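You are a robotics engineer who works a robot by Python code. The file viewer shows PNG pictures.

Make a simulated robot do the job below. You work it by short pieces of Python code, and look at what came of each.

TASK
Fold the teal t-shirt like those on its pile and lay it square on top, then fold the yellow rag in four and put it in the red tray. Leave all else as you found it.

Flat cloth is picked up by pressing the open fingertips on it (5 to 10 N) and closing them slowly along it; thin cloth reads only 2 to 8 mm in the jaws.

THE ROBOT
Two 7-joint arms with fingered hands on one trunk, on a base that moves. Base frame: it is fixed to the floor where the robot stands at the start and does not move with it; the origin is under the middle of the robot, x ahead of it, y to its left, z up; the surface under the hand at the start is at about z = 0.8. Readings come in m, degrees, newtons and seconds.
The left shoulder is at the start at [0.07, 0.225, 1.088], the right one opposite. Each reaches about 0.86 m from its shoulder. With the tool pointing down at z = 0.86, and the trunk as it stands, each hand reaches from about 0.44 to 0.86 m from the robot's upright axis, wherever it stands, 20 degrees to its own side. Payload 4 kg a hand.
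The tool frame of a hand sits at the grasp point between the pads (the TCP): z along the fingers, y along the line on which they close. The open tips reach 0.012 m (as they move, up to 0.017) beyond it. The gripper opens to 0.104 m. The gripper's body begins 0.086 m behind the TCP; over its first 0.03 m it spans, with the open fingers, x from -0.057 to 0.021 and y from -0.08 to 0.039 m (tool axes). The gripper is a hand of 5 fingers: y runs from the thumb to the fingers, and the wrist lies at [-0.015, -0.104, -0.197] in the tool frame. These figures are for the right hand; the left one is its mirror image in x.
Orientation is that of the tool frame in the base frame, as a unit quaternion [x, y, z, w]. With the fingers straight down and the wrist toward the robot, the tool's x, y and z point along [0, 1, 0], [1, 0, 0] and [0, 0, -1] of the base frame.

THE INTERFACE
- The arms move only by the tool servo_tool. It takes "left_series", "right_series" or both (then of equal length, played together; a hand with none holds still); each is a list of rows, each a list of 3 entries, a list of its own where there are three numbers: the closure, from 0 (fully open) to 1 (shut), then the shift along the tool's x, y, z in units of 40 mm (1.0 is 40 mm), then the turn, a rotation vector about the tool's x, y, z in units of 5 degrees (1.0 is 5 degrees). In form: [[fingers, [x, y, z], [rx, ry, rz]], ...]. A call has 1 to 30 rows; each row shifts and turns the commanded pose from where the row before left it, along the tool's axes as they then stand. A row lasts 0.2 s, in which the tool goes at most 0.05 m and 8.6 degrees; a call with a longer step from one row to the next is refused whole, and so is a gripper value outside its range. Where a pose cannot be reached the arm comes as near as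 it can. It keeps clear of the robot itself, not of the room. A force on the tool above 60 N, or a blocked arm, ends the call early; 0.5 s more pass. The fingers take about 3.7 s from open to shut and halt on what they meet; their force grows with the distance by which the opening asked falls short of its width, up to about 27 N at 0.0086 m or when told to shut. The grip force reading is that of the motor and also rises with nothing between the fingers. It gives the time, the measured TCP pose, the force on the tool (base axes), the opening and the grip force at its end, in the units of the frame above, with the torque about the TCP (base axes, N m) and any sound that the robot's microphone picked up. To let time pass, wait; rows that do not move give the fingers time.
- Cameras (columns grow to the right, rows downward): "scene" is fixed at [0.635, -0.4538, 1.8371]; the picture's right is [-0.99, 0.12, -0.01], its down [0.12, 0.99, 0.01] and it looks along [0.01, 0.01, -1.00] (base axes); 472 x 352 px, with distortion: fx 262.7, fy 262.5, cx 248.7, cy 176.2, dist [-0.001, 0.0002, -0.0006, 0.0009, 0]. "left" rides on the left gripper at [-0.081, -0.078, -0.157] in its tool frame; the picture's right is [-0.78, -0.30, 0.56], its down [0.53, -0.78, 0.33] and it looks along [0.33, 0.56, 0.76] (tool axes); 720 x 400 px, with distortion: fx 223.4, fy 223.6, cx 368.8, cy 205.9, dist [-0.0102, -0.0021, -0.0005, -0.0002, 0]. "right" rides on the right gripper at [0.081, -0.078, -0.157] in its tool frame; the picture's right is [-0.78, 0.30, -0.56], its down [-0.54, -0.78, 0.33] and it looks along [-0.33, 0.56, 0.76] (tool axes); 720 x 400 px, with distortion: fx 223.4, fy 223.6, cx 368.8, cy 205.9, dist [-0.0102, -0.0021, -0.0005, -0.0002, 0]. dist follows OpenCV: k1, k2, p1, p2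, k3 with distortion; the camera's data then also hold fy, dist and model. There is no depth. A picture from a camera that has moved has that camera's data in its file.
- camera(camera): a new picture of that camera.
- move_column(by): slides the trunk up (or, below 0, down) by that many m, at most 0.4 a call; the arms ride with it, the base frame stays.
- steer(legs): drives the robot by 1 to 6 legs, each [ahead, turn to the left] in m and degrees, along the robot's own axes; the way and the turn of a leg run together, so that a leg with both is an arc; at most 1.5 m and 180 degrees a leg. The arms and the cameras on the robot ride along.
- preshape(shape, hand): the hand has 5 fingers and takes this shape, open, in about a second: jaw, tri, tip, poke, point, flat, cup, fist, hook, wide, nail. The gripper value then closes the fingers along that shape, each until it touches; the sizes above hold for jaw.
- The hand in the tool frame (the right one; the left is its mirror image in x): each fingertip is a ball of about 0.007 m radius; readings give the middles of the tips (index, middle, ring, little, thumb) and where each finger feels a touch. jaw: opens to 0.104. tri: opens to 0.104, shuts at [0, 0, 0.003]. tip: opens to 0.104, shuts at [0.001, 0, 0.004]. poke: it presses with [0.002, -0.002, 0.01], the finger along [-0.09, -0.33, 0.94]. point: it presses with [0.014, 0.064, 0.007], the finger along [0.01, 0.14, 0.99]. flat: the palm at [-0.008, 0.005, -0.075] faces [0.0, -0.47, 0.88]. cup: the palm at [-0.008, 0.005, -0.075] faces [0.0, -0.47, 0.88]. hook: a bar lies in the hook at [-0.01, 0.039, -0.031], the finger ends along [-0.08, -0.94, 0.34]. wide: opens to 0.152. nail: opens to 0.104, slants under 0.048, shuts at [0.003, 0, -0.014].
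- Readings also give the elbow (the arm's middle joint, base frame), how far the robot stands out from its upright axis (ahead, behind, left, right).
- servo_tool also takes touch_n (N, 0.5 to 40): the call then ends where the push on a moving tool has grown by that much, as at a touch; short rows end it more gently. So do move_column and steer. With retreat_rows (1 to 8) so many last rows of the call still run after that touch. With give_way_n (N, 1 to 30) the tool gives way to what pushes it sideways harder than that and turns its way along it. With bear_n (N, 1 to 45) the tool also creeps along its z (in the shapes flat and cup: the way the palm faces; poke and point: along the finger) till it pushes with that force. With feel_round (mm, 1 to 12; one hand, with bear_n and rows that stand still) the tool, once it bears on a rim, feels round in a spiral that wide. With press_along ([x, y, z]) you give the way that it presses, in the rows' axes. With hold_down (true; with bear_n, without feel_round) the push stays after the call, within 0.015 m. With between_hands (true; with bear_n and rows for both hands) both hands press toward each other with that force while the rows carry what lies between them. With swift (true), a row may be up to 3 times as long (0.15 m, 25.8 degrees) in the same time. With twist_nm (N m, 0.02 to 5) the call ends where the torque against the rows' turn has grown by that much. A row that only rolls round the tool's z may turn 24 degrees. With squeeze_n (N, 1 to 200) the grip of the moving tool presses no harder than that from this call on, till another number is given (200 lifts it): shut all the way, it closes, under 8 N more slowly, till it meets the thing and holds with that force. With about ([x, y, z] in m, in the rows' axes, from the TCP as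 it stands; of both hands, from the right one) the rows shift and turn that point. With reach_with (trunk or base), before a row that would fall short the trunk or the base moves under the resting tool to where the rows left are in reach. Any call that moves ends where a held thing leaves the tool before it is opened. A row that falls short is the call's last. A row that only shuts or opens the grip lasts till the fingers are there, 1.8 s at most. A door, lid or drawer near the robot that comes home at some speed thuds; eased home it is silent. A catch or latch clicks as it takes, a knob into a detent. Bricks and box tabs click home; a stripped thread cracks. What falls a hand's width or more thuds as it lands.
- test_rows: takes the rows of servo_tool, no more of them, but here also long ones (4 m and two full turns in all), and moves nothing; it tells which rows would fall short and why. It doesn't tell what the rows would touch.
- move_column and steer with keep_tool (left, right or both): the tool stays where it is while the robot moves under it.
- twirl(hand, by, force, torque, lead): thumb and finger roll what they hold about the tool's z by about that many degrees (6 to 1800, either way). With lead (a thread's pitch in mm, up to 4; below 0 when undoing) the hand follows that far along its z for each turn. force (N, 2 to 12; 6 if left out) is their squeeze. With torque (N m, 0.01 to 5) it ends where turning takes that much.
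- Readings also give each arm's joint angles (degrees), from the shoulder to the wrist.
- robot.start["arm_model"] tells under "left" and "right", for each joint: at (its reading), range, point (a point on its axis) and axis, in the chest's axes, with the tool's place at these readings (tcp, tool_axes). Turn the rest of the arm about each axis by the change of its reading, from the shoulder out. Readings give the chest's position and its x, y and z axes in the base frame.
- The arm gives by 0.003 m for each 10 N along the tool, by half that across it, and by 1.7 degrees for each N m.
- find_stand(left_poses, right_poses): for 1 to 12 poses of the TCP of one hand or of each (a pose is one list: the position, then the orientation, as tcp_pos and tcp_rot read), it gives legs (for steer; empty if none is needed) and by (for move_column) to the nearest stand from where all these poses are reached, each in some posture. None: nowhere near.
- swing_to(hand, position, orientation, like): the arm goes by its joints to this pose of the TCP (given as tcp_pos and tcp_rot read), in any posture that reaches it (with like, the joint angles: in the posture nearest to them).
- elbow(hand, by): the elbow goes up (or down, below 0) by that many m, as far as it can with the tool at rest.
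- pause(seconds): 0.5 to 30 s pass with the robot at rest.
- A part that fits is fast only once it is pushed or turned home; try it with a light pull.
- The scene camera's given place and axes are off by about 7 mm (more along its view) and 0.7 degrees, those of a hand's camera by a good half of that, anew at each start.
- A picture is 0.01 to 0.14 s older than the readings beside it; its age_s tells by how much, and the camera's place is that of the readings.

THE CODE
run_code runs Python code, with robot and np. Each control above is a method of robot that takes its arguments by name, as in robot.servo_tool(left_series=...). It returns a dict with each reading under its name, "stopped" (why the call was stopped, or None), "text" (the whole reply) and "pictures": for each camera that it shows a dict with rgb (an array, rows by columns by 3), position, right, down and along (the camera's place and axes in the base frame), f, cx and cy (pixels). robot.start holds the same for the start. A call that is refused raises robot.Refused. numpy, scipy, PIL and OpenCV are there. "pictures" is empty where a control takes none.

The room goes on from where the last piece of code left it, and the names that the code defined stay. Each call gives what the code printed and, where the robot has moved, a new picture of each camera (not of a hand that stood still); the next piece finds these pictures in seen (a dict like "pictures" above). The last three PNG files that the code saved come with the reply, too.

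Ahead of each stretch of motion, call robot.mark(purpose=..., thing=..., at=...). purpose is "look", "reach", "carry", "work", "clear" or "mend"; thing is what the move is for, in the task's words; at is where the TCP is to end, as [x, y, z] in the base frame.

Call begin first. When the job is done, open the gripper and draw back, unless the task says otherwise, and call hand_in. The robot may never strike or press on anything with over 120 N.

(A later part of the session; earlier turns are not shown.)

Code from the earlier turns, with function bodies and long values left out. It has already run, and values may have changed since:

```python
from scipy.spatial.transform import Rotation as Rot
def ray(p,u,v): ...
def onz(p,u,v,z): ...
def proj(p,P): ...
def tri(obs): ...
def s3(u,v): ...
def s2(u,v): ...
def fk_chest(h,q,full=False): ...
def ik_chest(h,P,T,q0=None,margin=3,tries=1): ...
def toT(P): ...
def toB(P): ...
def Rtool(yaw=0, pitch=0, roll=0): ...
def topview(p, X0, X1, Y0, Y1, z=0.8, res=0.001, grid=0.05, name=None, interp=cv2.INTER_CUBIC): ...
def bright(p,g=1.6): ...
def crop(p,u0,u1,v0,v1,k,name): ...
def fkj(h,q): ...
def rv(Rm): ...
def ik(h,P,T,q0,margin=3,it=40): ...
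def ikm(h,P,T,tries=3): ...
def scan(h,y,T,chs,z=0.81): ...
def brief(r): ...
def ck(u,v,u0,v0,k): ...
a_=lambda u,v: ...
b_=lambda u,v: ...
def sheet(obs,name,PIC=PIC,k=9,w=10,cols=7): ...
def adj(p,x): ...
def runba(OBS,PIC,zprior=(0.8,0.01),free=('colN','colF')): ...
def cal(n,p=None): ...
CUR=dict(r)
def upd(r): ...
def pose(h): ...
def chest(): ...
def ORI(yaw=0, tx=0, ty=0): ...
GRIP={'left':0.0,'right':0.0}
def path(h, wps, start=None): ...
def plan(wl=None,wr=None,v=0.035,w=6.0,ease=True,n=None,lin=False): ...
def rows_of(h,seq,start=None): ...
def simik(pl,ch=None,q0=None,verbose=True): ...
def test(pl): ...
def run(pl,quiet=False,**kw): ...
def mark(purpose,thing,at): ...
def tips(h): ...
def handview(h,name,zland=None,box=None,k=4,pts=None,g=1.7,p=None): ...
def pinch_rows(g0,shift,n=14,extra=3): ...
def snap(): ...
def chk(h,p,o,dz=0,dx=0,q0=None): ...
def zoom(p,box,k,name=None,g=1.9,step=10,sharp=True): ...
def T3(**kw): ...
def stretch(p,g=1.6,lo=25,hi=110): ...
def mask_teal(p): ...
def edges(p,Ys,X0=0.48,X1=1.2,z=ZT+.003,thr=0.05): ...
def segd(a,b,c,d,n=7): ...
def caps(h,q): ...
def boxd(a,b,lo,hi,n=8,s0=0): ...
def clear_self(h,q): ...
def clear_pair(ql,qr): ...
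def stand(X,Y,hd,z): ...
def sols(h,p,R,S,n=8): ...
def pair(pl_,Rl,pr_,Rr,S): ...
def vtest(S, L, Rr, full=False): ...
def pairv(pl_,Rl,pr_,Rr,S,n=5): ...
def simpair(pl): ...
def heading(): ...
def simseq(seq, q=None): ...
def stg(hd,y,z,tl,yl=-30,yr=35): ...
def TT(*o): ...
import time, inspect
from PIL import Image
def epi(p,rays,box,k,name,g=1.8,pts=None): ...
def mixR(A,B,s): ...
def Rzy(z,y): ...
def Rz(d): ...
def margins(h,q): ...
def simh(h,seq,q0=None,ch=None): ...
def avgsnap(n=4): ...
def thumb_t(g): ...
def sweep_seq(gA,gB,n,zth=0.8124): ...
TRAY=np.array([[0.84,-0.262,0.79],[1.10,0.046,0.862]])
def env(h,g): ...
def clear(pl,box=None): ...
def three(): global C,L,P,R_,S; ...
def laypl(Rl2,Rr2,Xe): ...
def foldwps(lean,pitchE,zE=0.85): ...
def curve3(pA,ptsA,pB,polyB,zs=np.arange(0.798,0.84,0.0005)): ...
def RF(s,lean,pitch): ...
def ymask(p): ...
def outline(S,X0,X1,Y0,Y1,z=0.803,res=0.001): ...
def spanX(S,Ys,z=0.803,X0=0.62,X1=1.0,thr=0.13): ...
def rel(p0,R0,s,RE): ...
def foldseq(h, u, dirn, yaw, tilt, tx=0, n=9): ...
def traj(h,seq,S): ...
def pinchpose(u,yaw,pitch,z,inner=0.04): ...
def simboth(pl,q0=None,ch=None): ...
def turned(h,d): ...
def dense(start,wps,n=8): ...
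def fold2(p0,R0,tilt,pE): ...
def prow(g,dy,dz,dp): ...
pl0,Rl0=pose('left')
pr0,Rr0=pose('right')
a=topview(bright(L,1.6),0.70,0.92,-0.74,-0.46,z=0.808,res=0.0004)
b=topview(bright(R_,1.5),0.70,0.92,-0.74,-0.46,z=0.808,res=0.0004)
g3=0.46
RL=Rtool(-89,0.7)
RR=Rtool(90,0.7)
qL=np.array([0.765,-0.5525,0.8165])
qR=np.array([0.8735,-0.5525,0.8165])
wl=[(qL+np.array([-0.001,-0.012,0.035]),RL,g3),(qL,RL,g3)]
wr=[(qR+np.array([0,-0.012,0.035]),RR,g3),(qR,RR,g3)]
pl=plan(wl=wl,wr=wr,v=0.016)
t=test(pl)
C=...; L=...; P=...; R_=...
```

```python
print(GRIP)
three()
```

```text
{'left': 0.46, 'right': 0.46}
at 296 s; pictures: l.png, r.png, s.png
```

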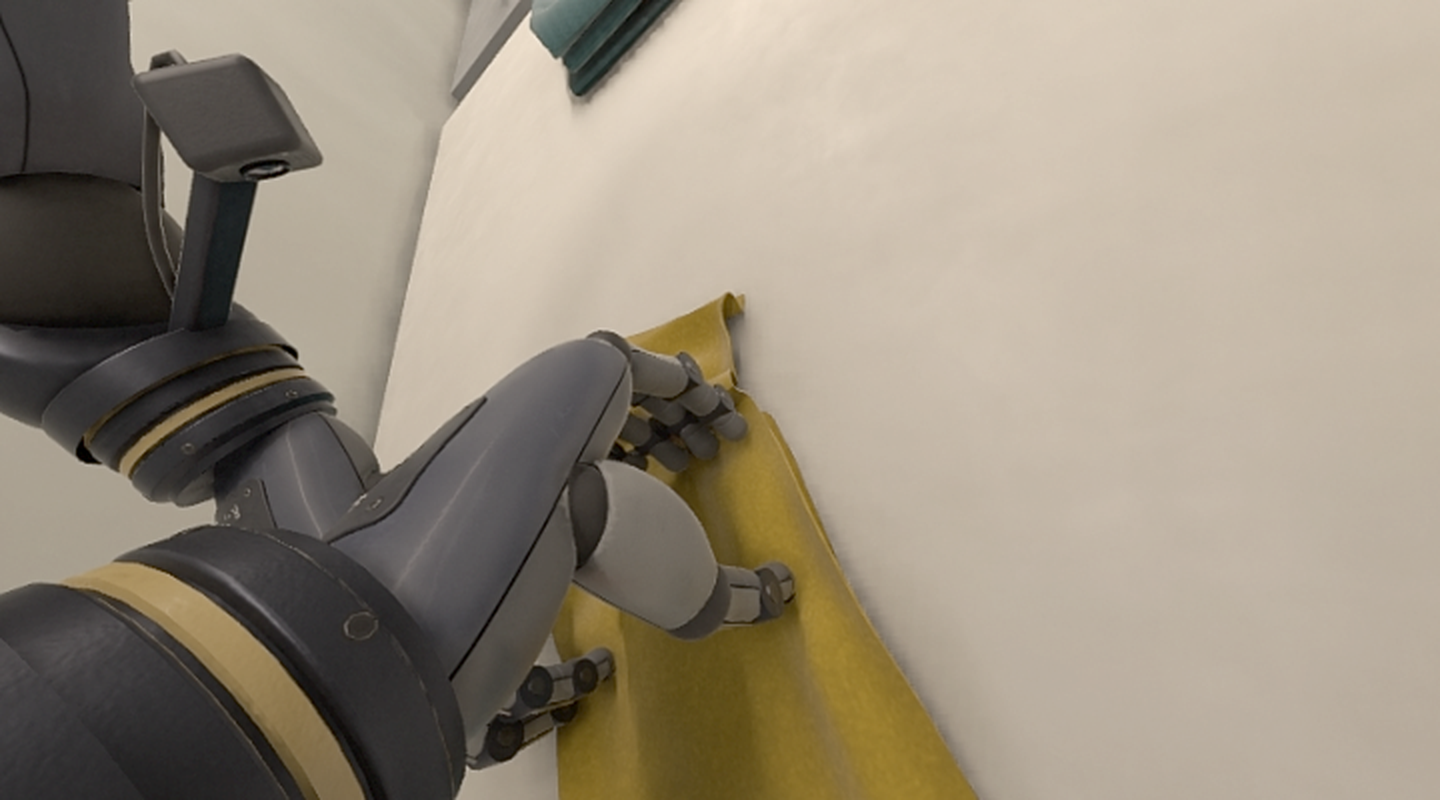

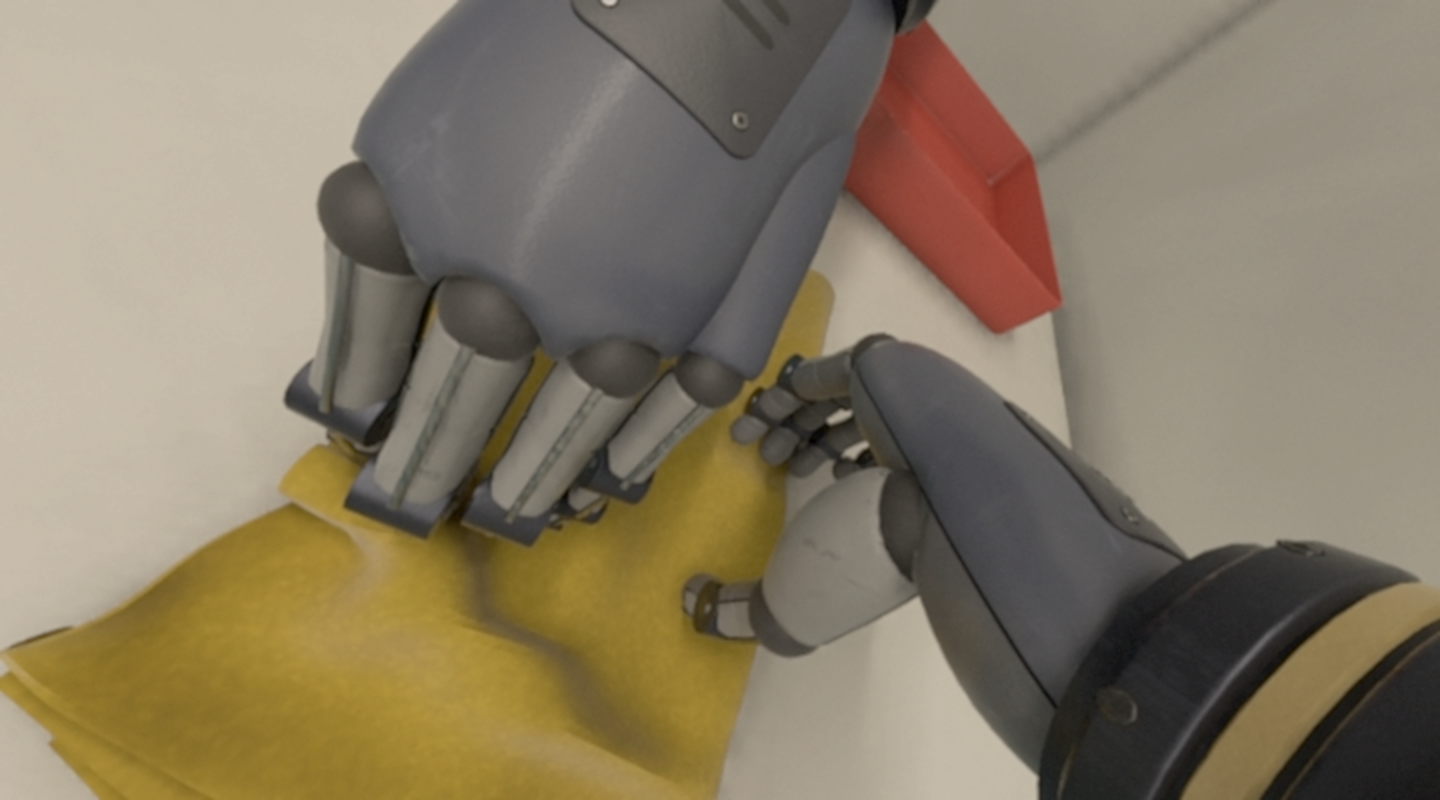

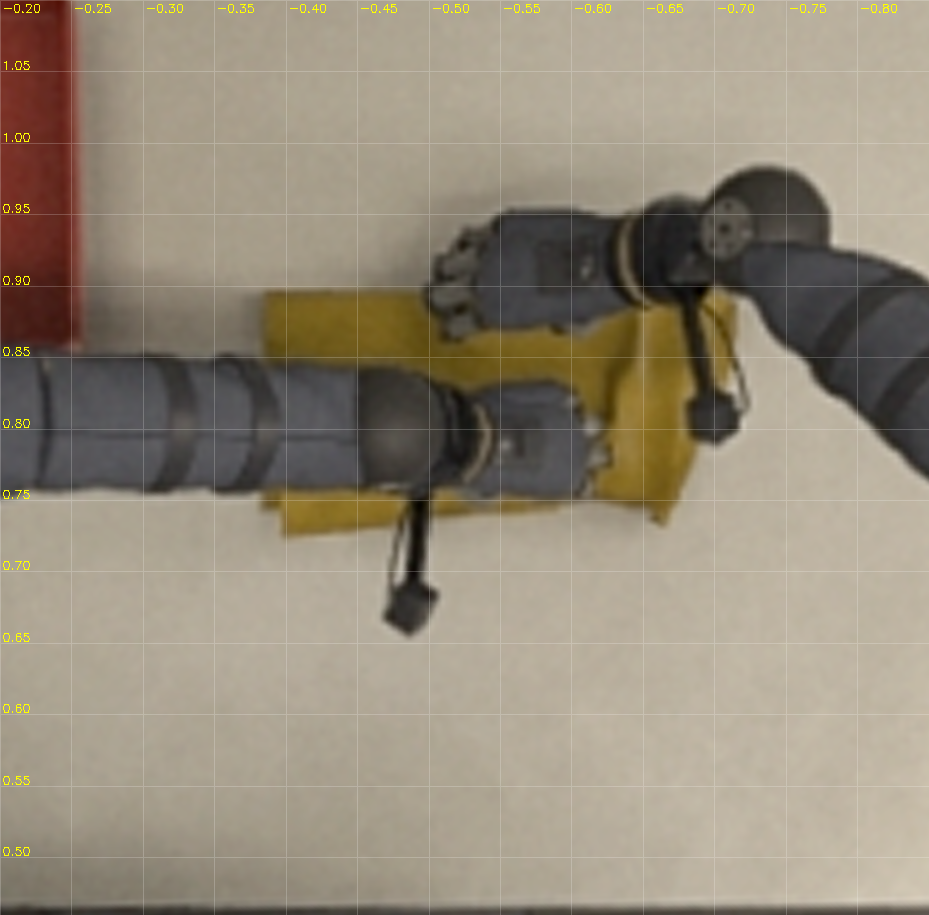

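```python
for h in ('left','right'):
    print(h, pose(h)[0], tips(h))
print({k:v for k,v in CUR.items() if 'force' in k or 'touch' in k})
```

```text
left [ 0.765  -0.5529  0.8135] [[ 0.7593 -0.5887  0.8101]
 [ 0.7771 -0.5876  0.8106]
 [ 0.7931 -0.5883  0.8132]
 [ 0.8078 -0.59    0.8258]
 [ 0.7646 -0.5172  0.8102]]
right [ 0.8735 -0.5522  0.814 ] [[ 0.8674 -0.517   0.8107]
 [ 0.884  -0.5171  0.8105]
 [ 0.9017 -0.5157  0.8141]
 [ 0.9169 -0.5146  0.8262]
 [ 0.874  -0.5891  0.8111]]
{'left_ft_force': [0.7, 0.6, 8.6], 'left_grasp_force': 0.1, 'right_ft_force': [1.0, 0.9, 7.5], 'right_grasp_force': 0.0, 'left_mean force': [0.5, 0.25, 4.79], 'right_mean force': [1.36, 1.27, 4.27], 'left_touch': [[-0.0093, 0.0285, 0.0103], [0.0069, 0.0257, 0.0117], None, None, None], 'right_touch': [None, None, None, None, [0.0044, -0.033, 0.012]]}
at 296 s; pictures: none, as the robot has not moved
```

```python
mark('work','yellow rag',(0.82,-0.5525,0.8135))
n=13;gs=np.linspace(0.46,1,n+1)[1:]
rows=[prow(g,0,0.0018/8 if i<8 else 0,5.5/8 if i<8 else 0) for i,g in enumerate(gs)]+[prow(1,0,0,0)]*3
r=upd(robot.servo_tool(left_series=rows,right_series=rows,bear_n=8,squeeze_n=16))
GRIP['left']=GRIP['right']=1.0
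brief(r)
for h in ('left','right'): print(h,tips(h),CUR[h+'_touch'])
three()
```

```text
t 300.6 stopped None base [0.2712, -0.451, -14.9] chest [0.27, -0.4501, 1.221]
  left T [ 0.765  -0.5531  0.8115] F [-0.1  1.5  7.5] w 0.0133 gf 16.5 q [77.9, 18.5, -115.4, 91.1, 82.1, -18.1, -7.4]
  right T [ 0.8731 -0.5504  0.8125] F [-1.2  1.7  9.2] w 0.0112 gf 16.2 q [78.1, 22.6, -113.8, 60.2, -32.9, 48.1, 88.2]
left [[ 0.7591 -0.567   0.8101]
 [ 0.7762 -0.5662  0.8104]
 [ 0.7932 -0.5622  0.8122]
 [ 0.808  -0.5627  0.8252]
 [ 0.7636 -0.5502  0.8109]] [[-0.0093, 0.0285, 0.0103], [0.0069, 0.0257, 0.0117], None, None, None]
right [[ 0.8676 -0.537   0.8098]
 [ 0.8847 -0.5363  0.8114]
 [ 0.9005 -0.5398  0.812 ]
 [ 0.9162 -0.539   0.8261]
 [ 0.8721 -0.5521  0.8117]] [None, None, None, None, [0.0044, -0.033, 0.012]]
at 301 s; pictures: scene, right, left, l.png, r.png, s.png
```

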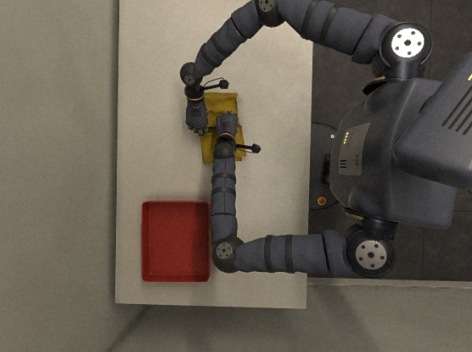

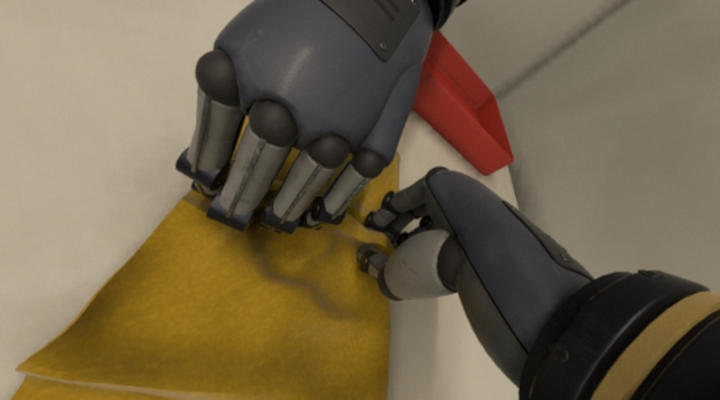

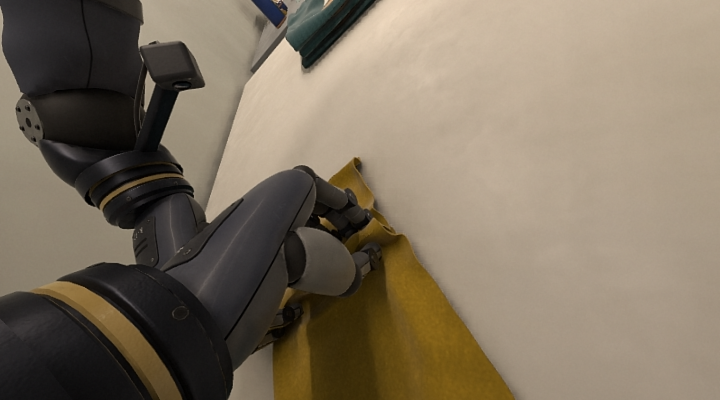

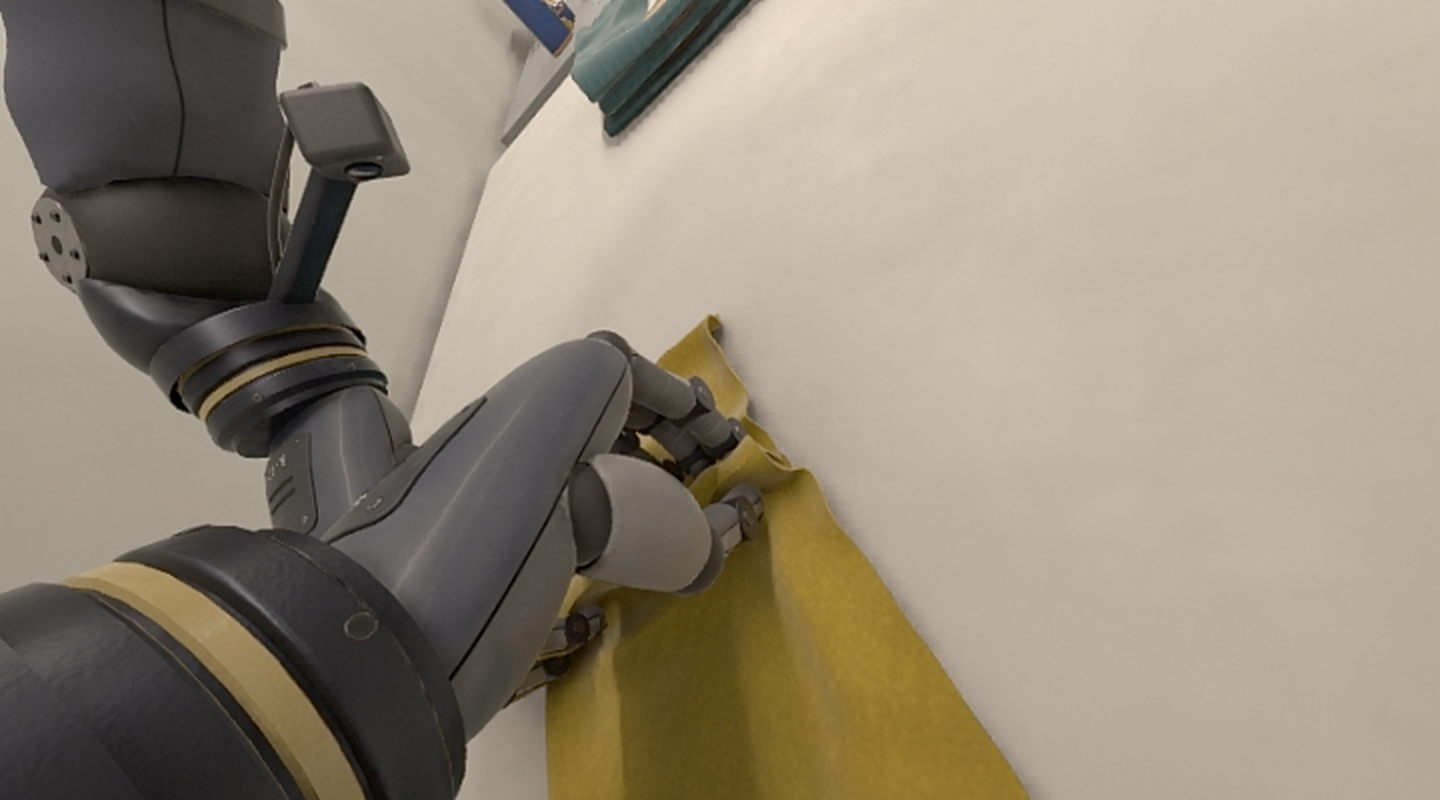

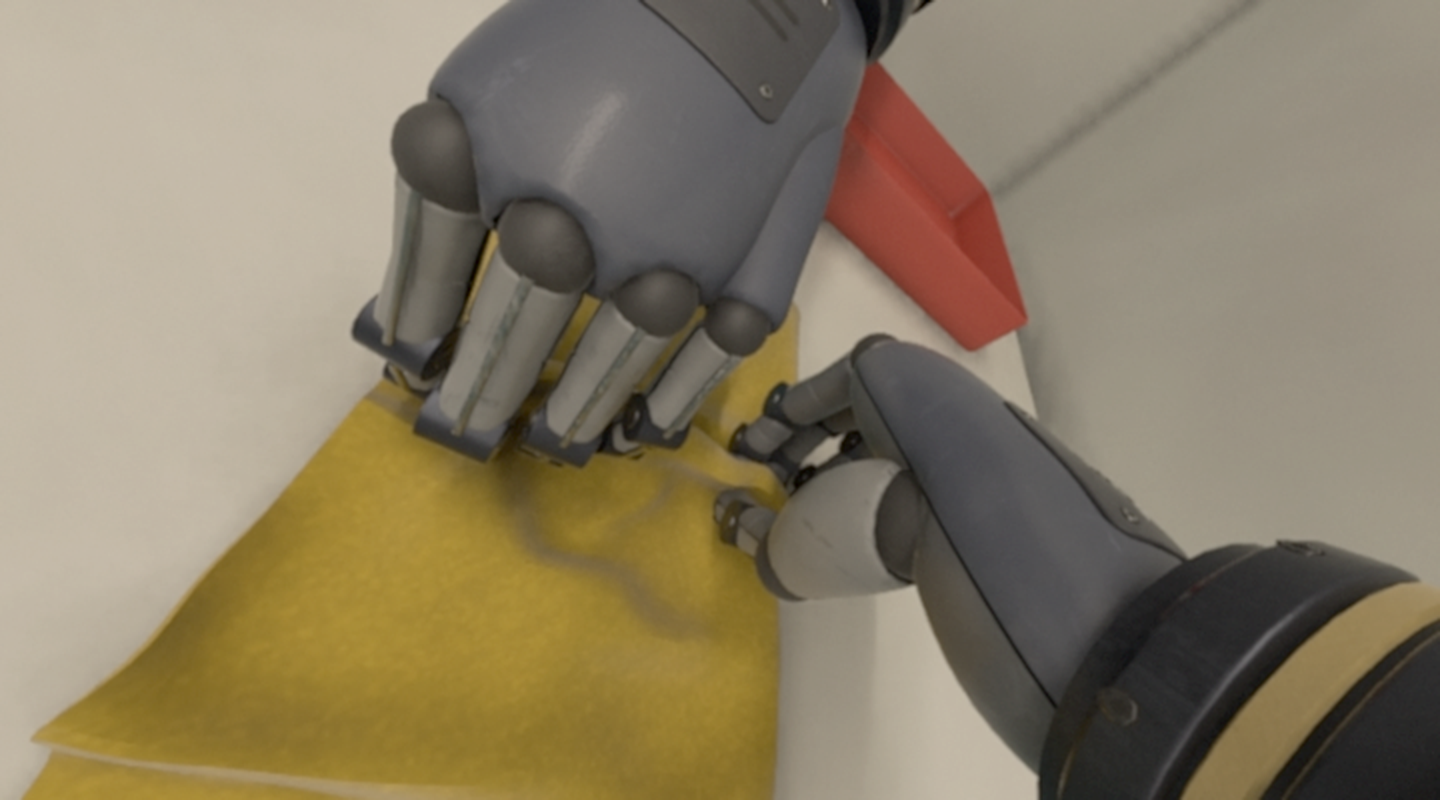

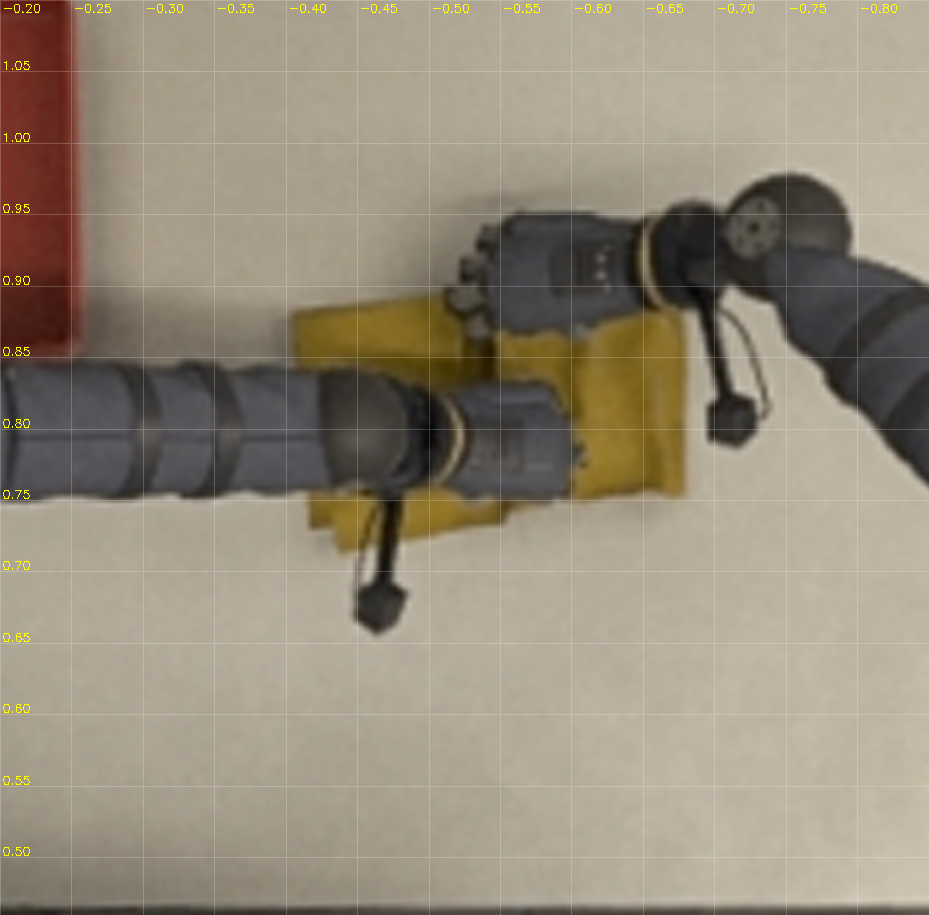

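```python
pL,RL=pose('left');pR,RR=pose('right')
def RX(d): return Rot.from_euler('x',d,degrees=True).as_matrix()
print(RL.round(2),RR.round(2))
print([ (j['range']) for j in robot.start['arm_model']['right']['joints']] if 'joints' in robot.start['arm_model']['right'] else robot.start['arm_model']['right'])
RL1=Rtool(-90,0);RR1=Rtool(90,0)
full={'left':dense((pL,RL,1),[((0.765,-0.553,0.90),RL1,1),((0.765,-0.553,0.995),RL1,1)]),
      'right':dense((pR,RR,1),[((0.873,-0.552,0.90),RR1,1),((0.873,-0.552,0.995),RR1,1)])}
q=simboth(full)
for tl_,tr_ in ((38,25),(45,25),(45,30),(50,35)):
    print(tl_,tr_)
    lay={'left':dense(((0.765,-0.553,0.995),RL1,1),[((0.765,-0.51,0.94),RX(-tl_*.4)@RL1,1),((0.765,-0.40,0.835),RX(-tl_)@RL1,1)]),
         'right':dense(((0.873,-0.553,0.995),RR1,1),[((0.873,-0.51,0.94),RX(-tr_*.4)@RR1,1),((0.873,-0.40,0.835),RX(-tr_)@RR1,1)])}
    simboth(lay,q);clear(lay)
print(RX(-30)@RL1[:,2])
```

```text
[[ 1.    0.01  0.  ]
 [ 0.01 -0.99 -0.12]
 [ 0.    0.12 -0.99]] [[-1.   -0.    0.  ]
 [-0.    0.99  0.11]
 [-0.    0.11 -0.99]]
{'at': [9.15, 100.67, -2.59, 142.65, 70.35, -64.14, 59.69], 'range': [[-66.0, 170.0], [-23.0, 147.0], [-147.0, 147.0], [2.0, 144.0], [-164.0, 164.0], [-115.0, 115.0], [-172.0, 172.0]], 'point': [[0.0698, -0.1548, 0.0001], [0.0698, -0.2248, 0.0001], [0.0669, -0.3221, 0.0182], [0.08, -0.5493, 0.0628], [0.1575, -0.4844, 0.0593], [0.2895, -0.3207, 0.0434], [0.3225, -0.3208, -0.0006]], 'axis': [[0.0, -1.0, 0.0001], [-0.9873, 0.0, -0.1591], [-0.0295, -0.9827, 0.183], [-0.1115, 0.1851, 0.9764], [0.626, 0.7761, -0.0757], [0.6893, -0.5054, 0.519], [0.6011, -0.0008, -0.7992]], 'slides': [False, False, False, False, False, False, False], 'tcp': [0.3938, -0.3059, -0.154], 'tool_axes': [[0.0012, 1.0, -0.0001], [1.0, -0.0012, -0.0009], [-0.0009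, -0.0001, -1.0]]}
left err 0.3 q [  99.   20. -106.  102.   98.  -39.   -4.] self 0.102 mg 32
right err 0.3 q [ 104.   26. -119.   76.  -35.   54.  109.] self 0.110 mg 27
pair [0.027 0.027 0.026 0.026 0.025 0.025 0.025 0.025 0.024 0.024 0.024 0.024
 0.024 0.024 0.024 0.024]
38 25
left err 0.3 q [  32.   50.  -65.   95.  142.  -37. -100.] self 0.110 mg 22
right err 0.2 q [  91.  -15. -135.   49.  -45.   50.  129.] self 0.040 mg 8
pair [0.025 0.025 0.025 0.025 0.025 0.025 0.025 0.025 0.026 0.026 0.026 0.027
 0.027 0.027 0.027 0.028]
{'left': ('tray 0.040 at 15', 'lowest 0.817'), 'right': ('tray 0.066 at 15', 'lowest 0.818')}
45 25
left err 0.2 q [  26.   47.  -58.   90.  147.  -44. -108.] self 0.110 mg 17
right err 0.2 q [  91.  -15. -135.   49.  -45.   50.  129.] self 0.040 mg 8
pair [0.025 0.025 0.025 0.025 0.025 0.026 0.026 0.026 0.027 0.027 0.028 0.028
 0.029 0.03  0.03  0.031]
{'left': ('tray 0.028 at 15', 'lowest 0.817'), 'right': ('tray 0.066 at 15', 'lowest 0.818')}
45 30
left err 0.2 q [  26.   47.  -58.   90.  147.  -44. -108.] self 0.110 mg 17
right err 0.2 q [  90.  -19. -137.   45.  -46.   54.  131.] self 0.032 mg 4
pair [0.025 0.025 0.025 0.025 0.025 0.025 0.025 0.026 0.026 0.026 0.027 0.027
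 0.027 0.028 0.028 0.029]
{'left': ('tray 0.028 at 15', 'lowest 0.817'), 'right': ('tray 0.058 at 15', 'lowest 0.817')}
50 35
left err 0.2 q [  22.   44.  -53.   87.  150.  -49. -113.] self 0.111 mg 14
right err 0.2 q [  88.  -22. -137.   39.  -50.   60.  133.] self 0.026 mg 1
pair [0.025 0.025 0.025 0.025 0.025 0.025 0.025 0.026 0.026 0.026 0.027 0.027
 0.027 0.028 0.028 0.029]
{'left': ('tray 0.020 at 15', 'lowest 0.816'), 'right': ('tray 0.051 at 15', 'lowest 0.816')}
[ 0.    -0.5   -0.866]
at 301 s; pictures: none, as the robot has not moved
```

```python
mark('work','yellow rag',(0.82,-0.5525,0.885))
pl=plan(wl=[((0.765,-0.553,0.885),RL1,1.0)],wr=[((0.8735,-0.552,0.885),RR1,1.0)],v=0.012)
r=run(pl)
three()
```

```text
t 302.8 stopped None base [0.2712, -0.451, -14.9] chest [0.2722, -0.4513, 1.2203]
  left T [ 0.7654 -0.5533  0.879 ] F [ 1.2  0.3 -0.5] w 0.0095 gf 15.6 q [88.0, 17.3, -113.2, 96.5, 86.9, -29.9, -2.2]
  right T [ 0.874  -0.5537  0.8786] F [-2.1  2.8 -1.2] w 0.0097 gf 16.4 q [90.7, 23.6, -119.6, 70.6, -37.2, 47.2, 101.3]
at 303 s; pictures: scene, right, left, l.png, r.png, s.png
```

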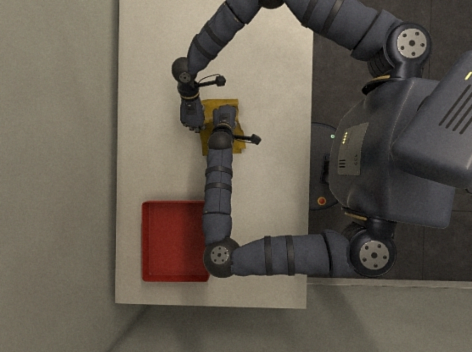

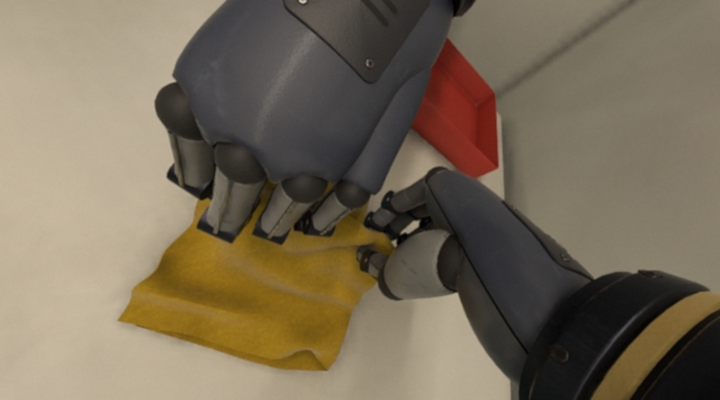

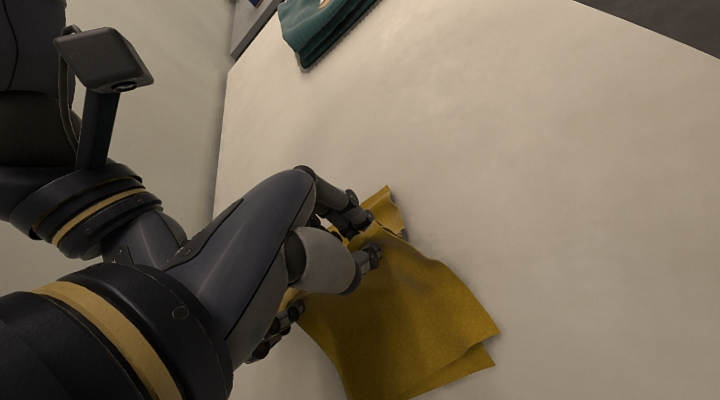

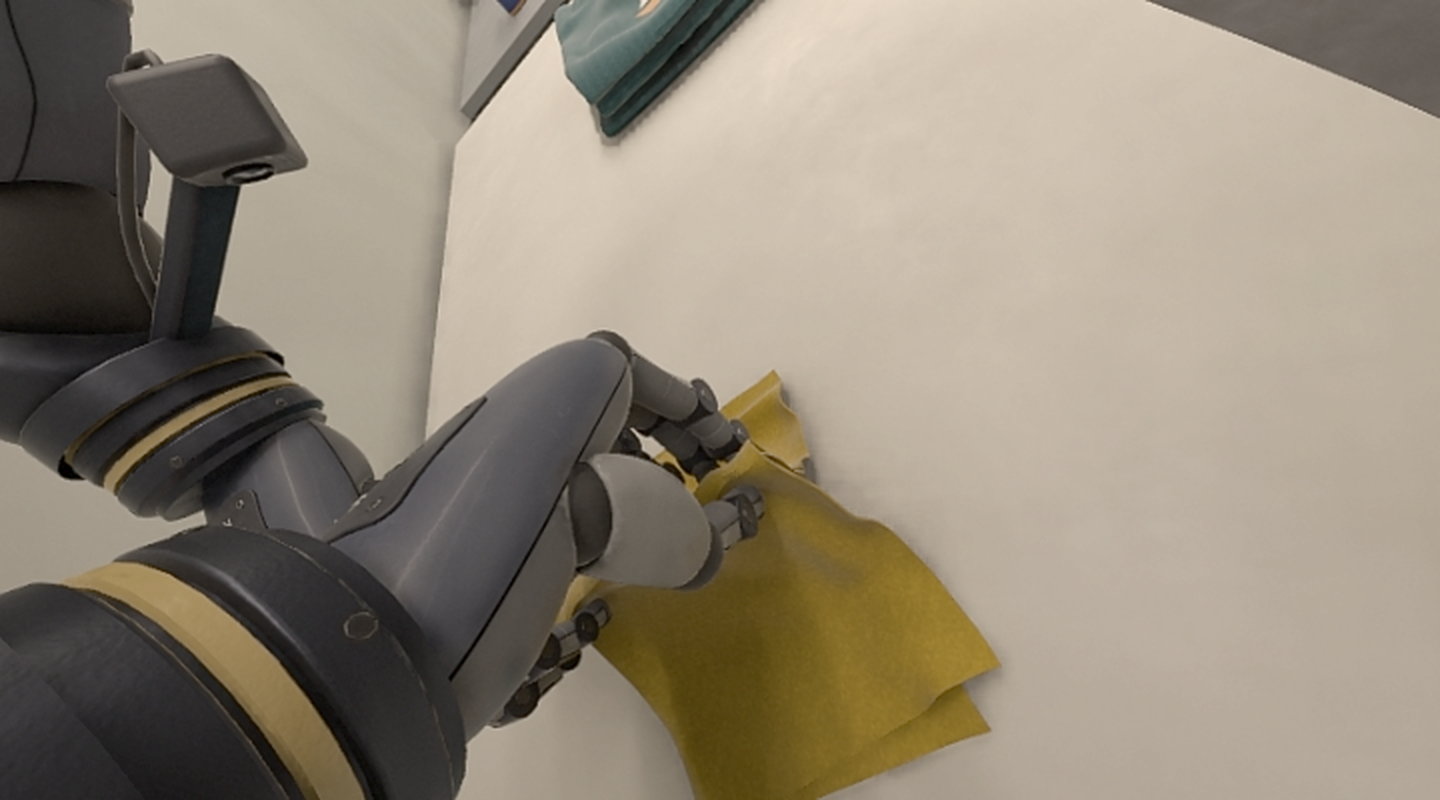

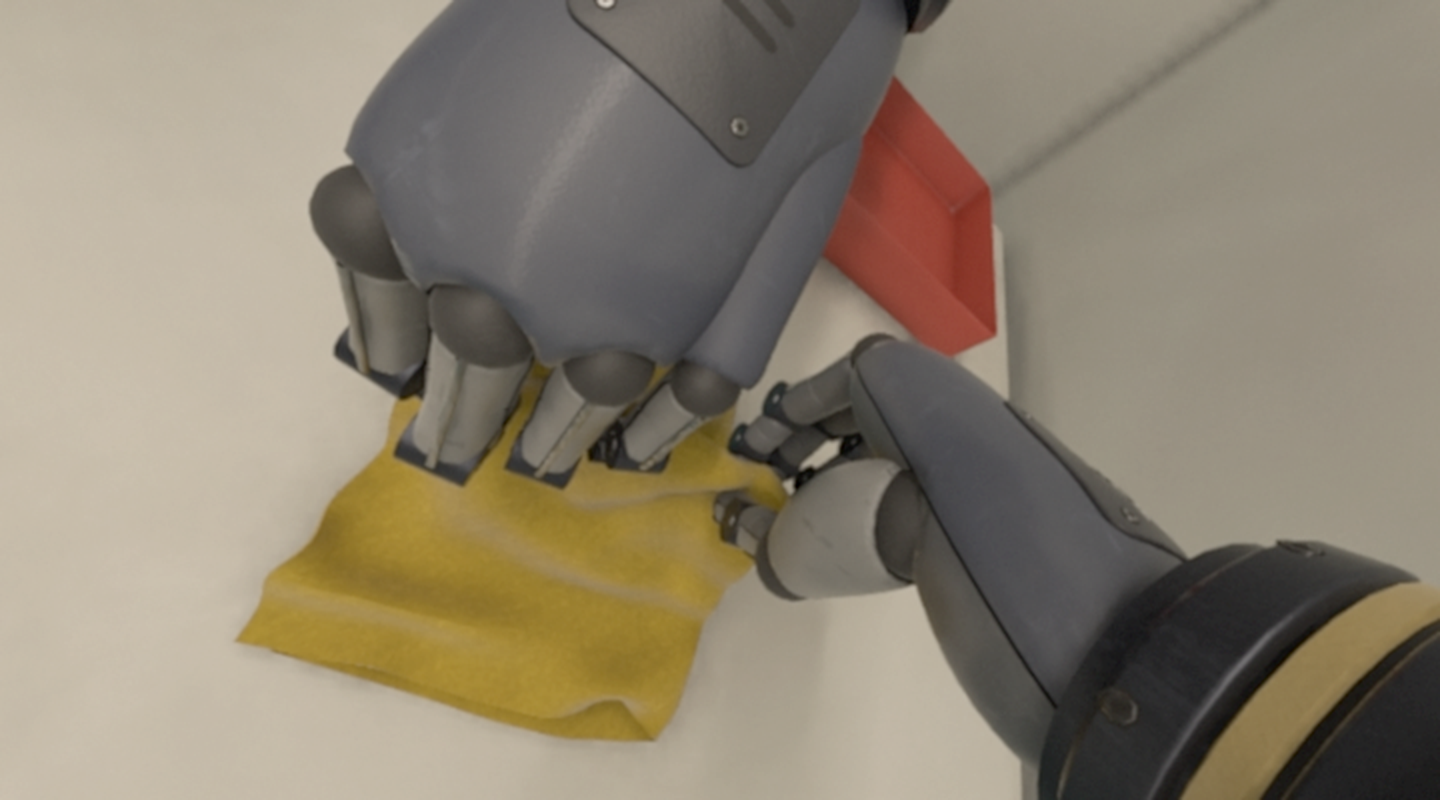

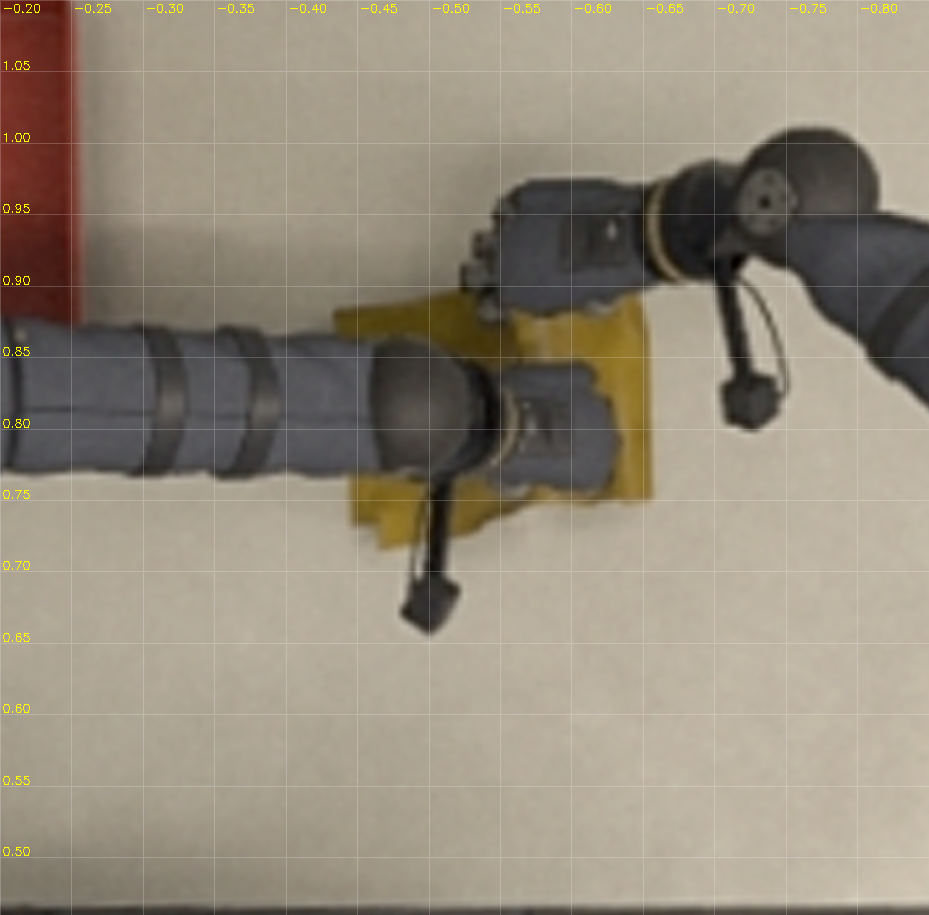

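```python
mark('work','yellow rag',(0.82,-0.5525,1.0))
pl=plan(wl=[((0.764,-0.553,1.0),RL1,1.0)],wr=[((0.8745,-0.553,1.0),RR1,1.0)],v=0.016)
r=run(pl)
three()
```

```text
t 305.3 stopped None base [0.2712, -0.451, -14.9] chest [0.2722, -0.4513, 1.2178]
  left T [ 0.7643 -0.5533  0.9994] F [ 2.2  0.7 -2.1] w 0.0088 gf 16.0 q [99.2, 20.7, -104.5, 102.2, 98.7, -40.6, -3.6]
  right T [ 0.875  -0.5522  0.9999] F [-2.2  0.6  0.2] w 0.0095 gf 15.5 q [104.1, 26.3, -117.8, 76.4, -35.5, 54.9, 109.5]
at 306 s; pictures: scene, right, left, l.png, r.png, s.png
```

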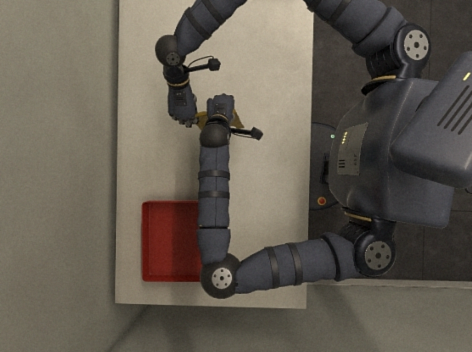

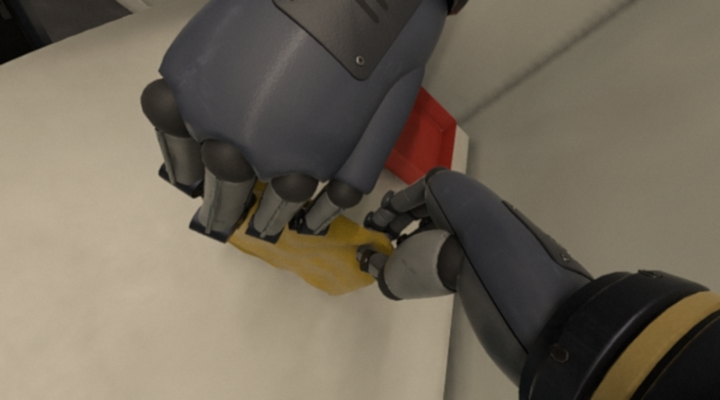

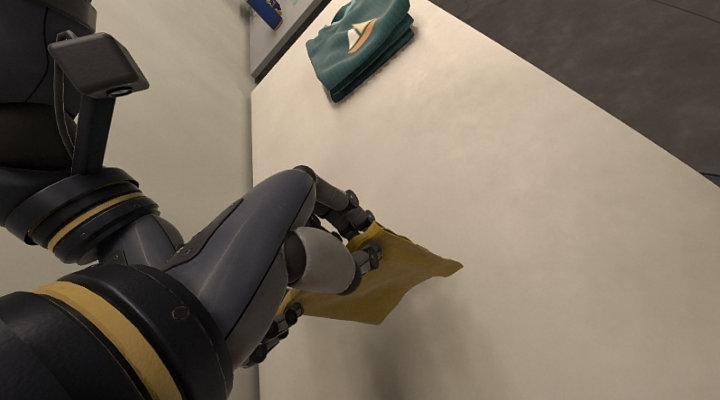

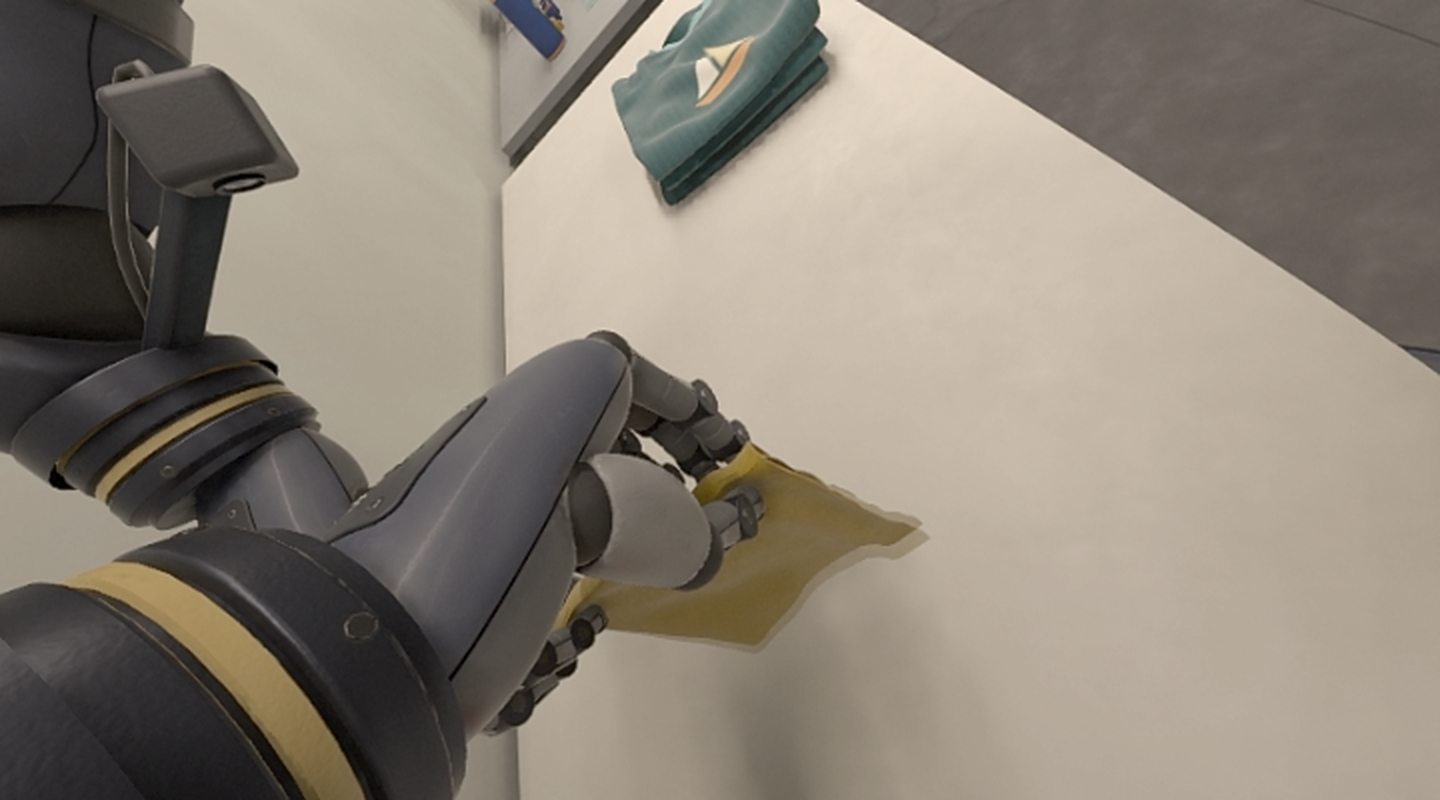

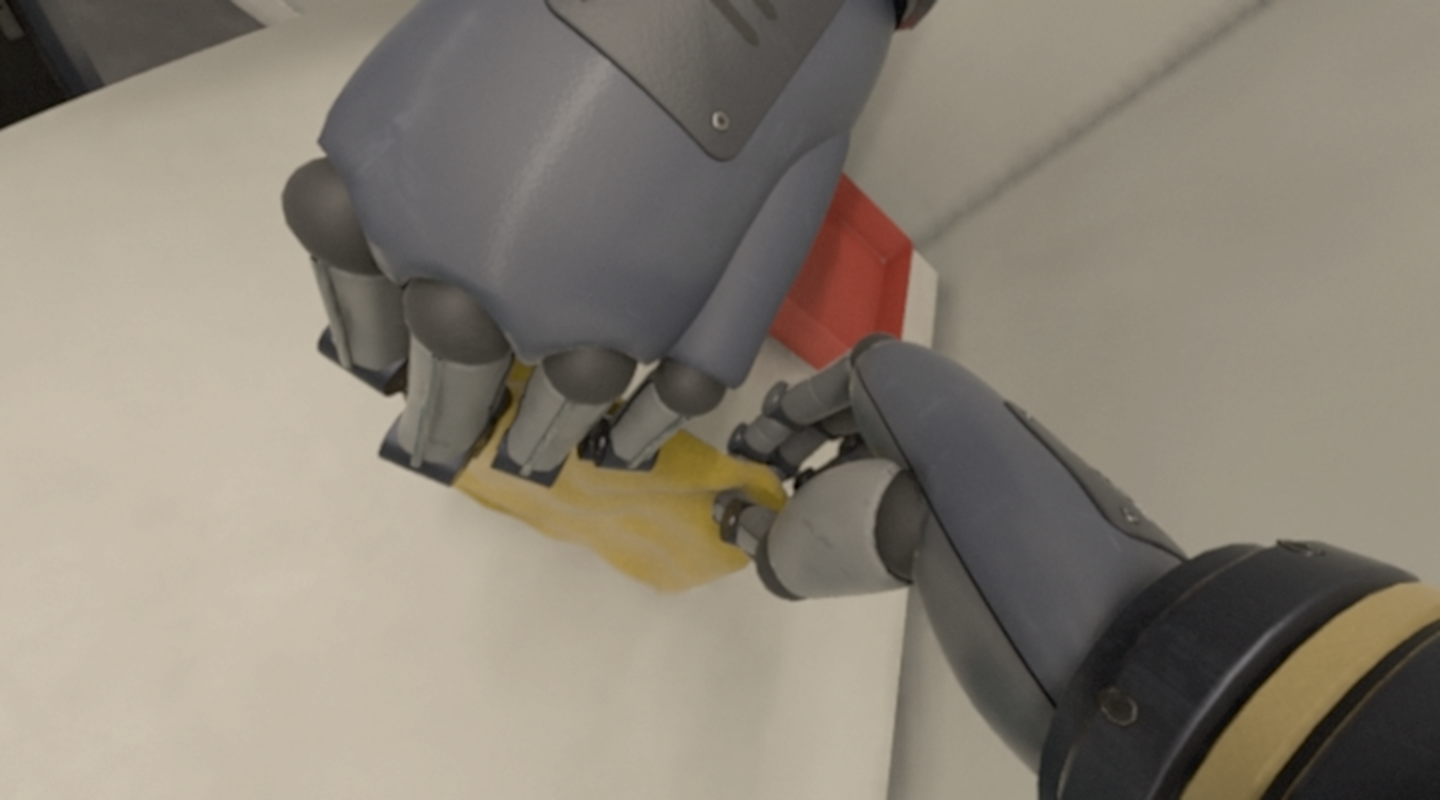

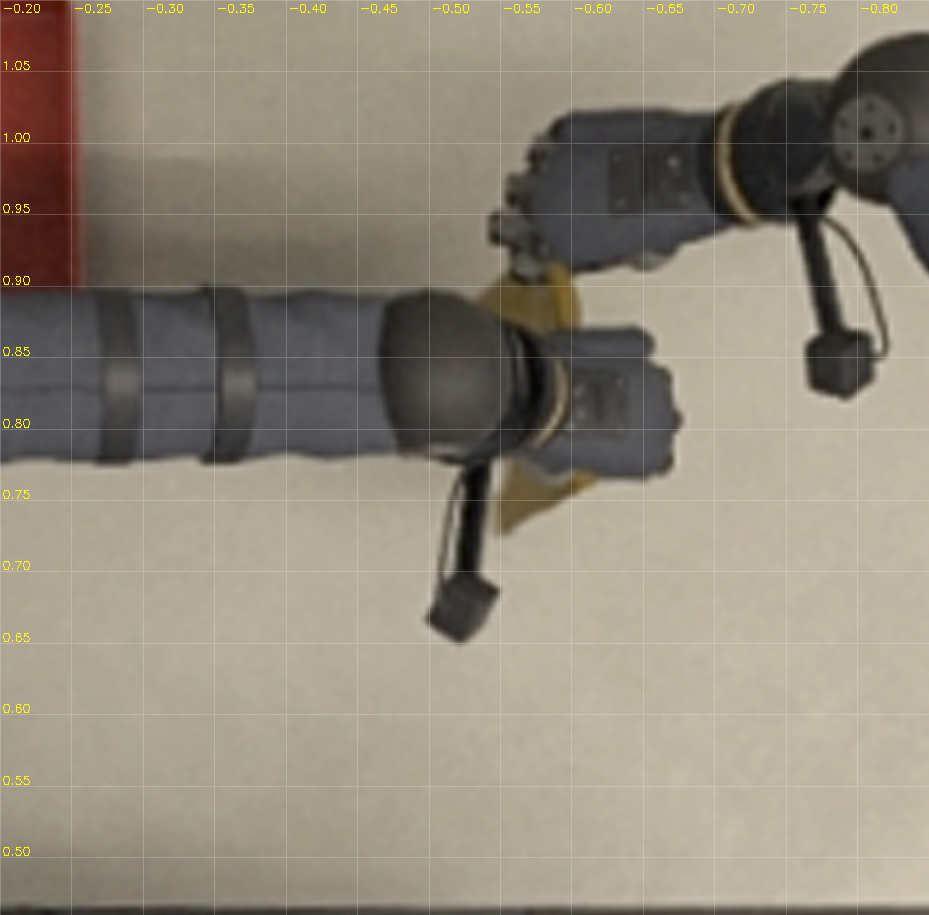

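```python
print({k:v for k,v in CUR.items() if 'stand' in k or 'robot' in k or 'elbow' in k})
print(TRAY)
three()
```

```text
{'left_elbow': [0.725, -0.238, 1.263], 'right_elbow': [0.534, -0.889, 1.283], 'robot x, y, heading': [0.2712, -0.451, -14.9], 'stands out': [0.65, 0.27, 0.39, 0.44]}
[[ 0.84  -0.262  0.79 ]
 [ 1.1    0.046  0.862]]
at 307 s; pictures: l.png, r.png, s.png
```

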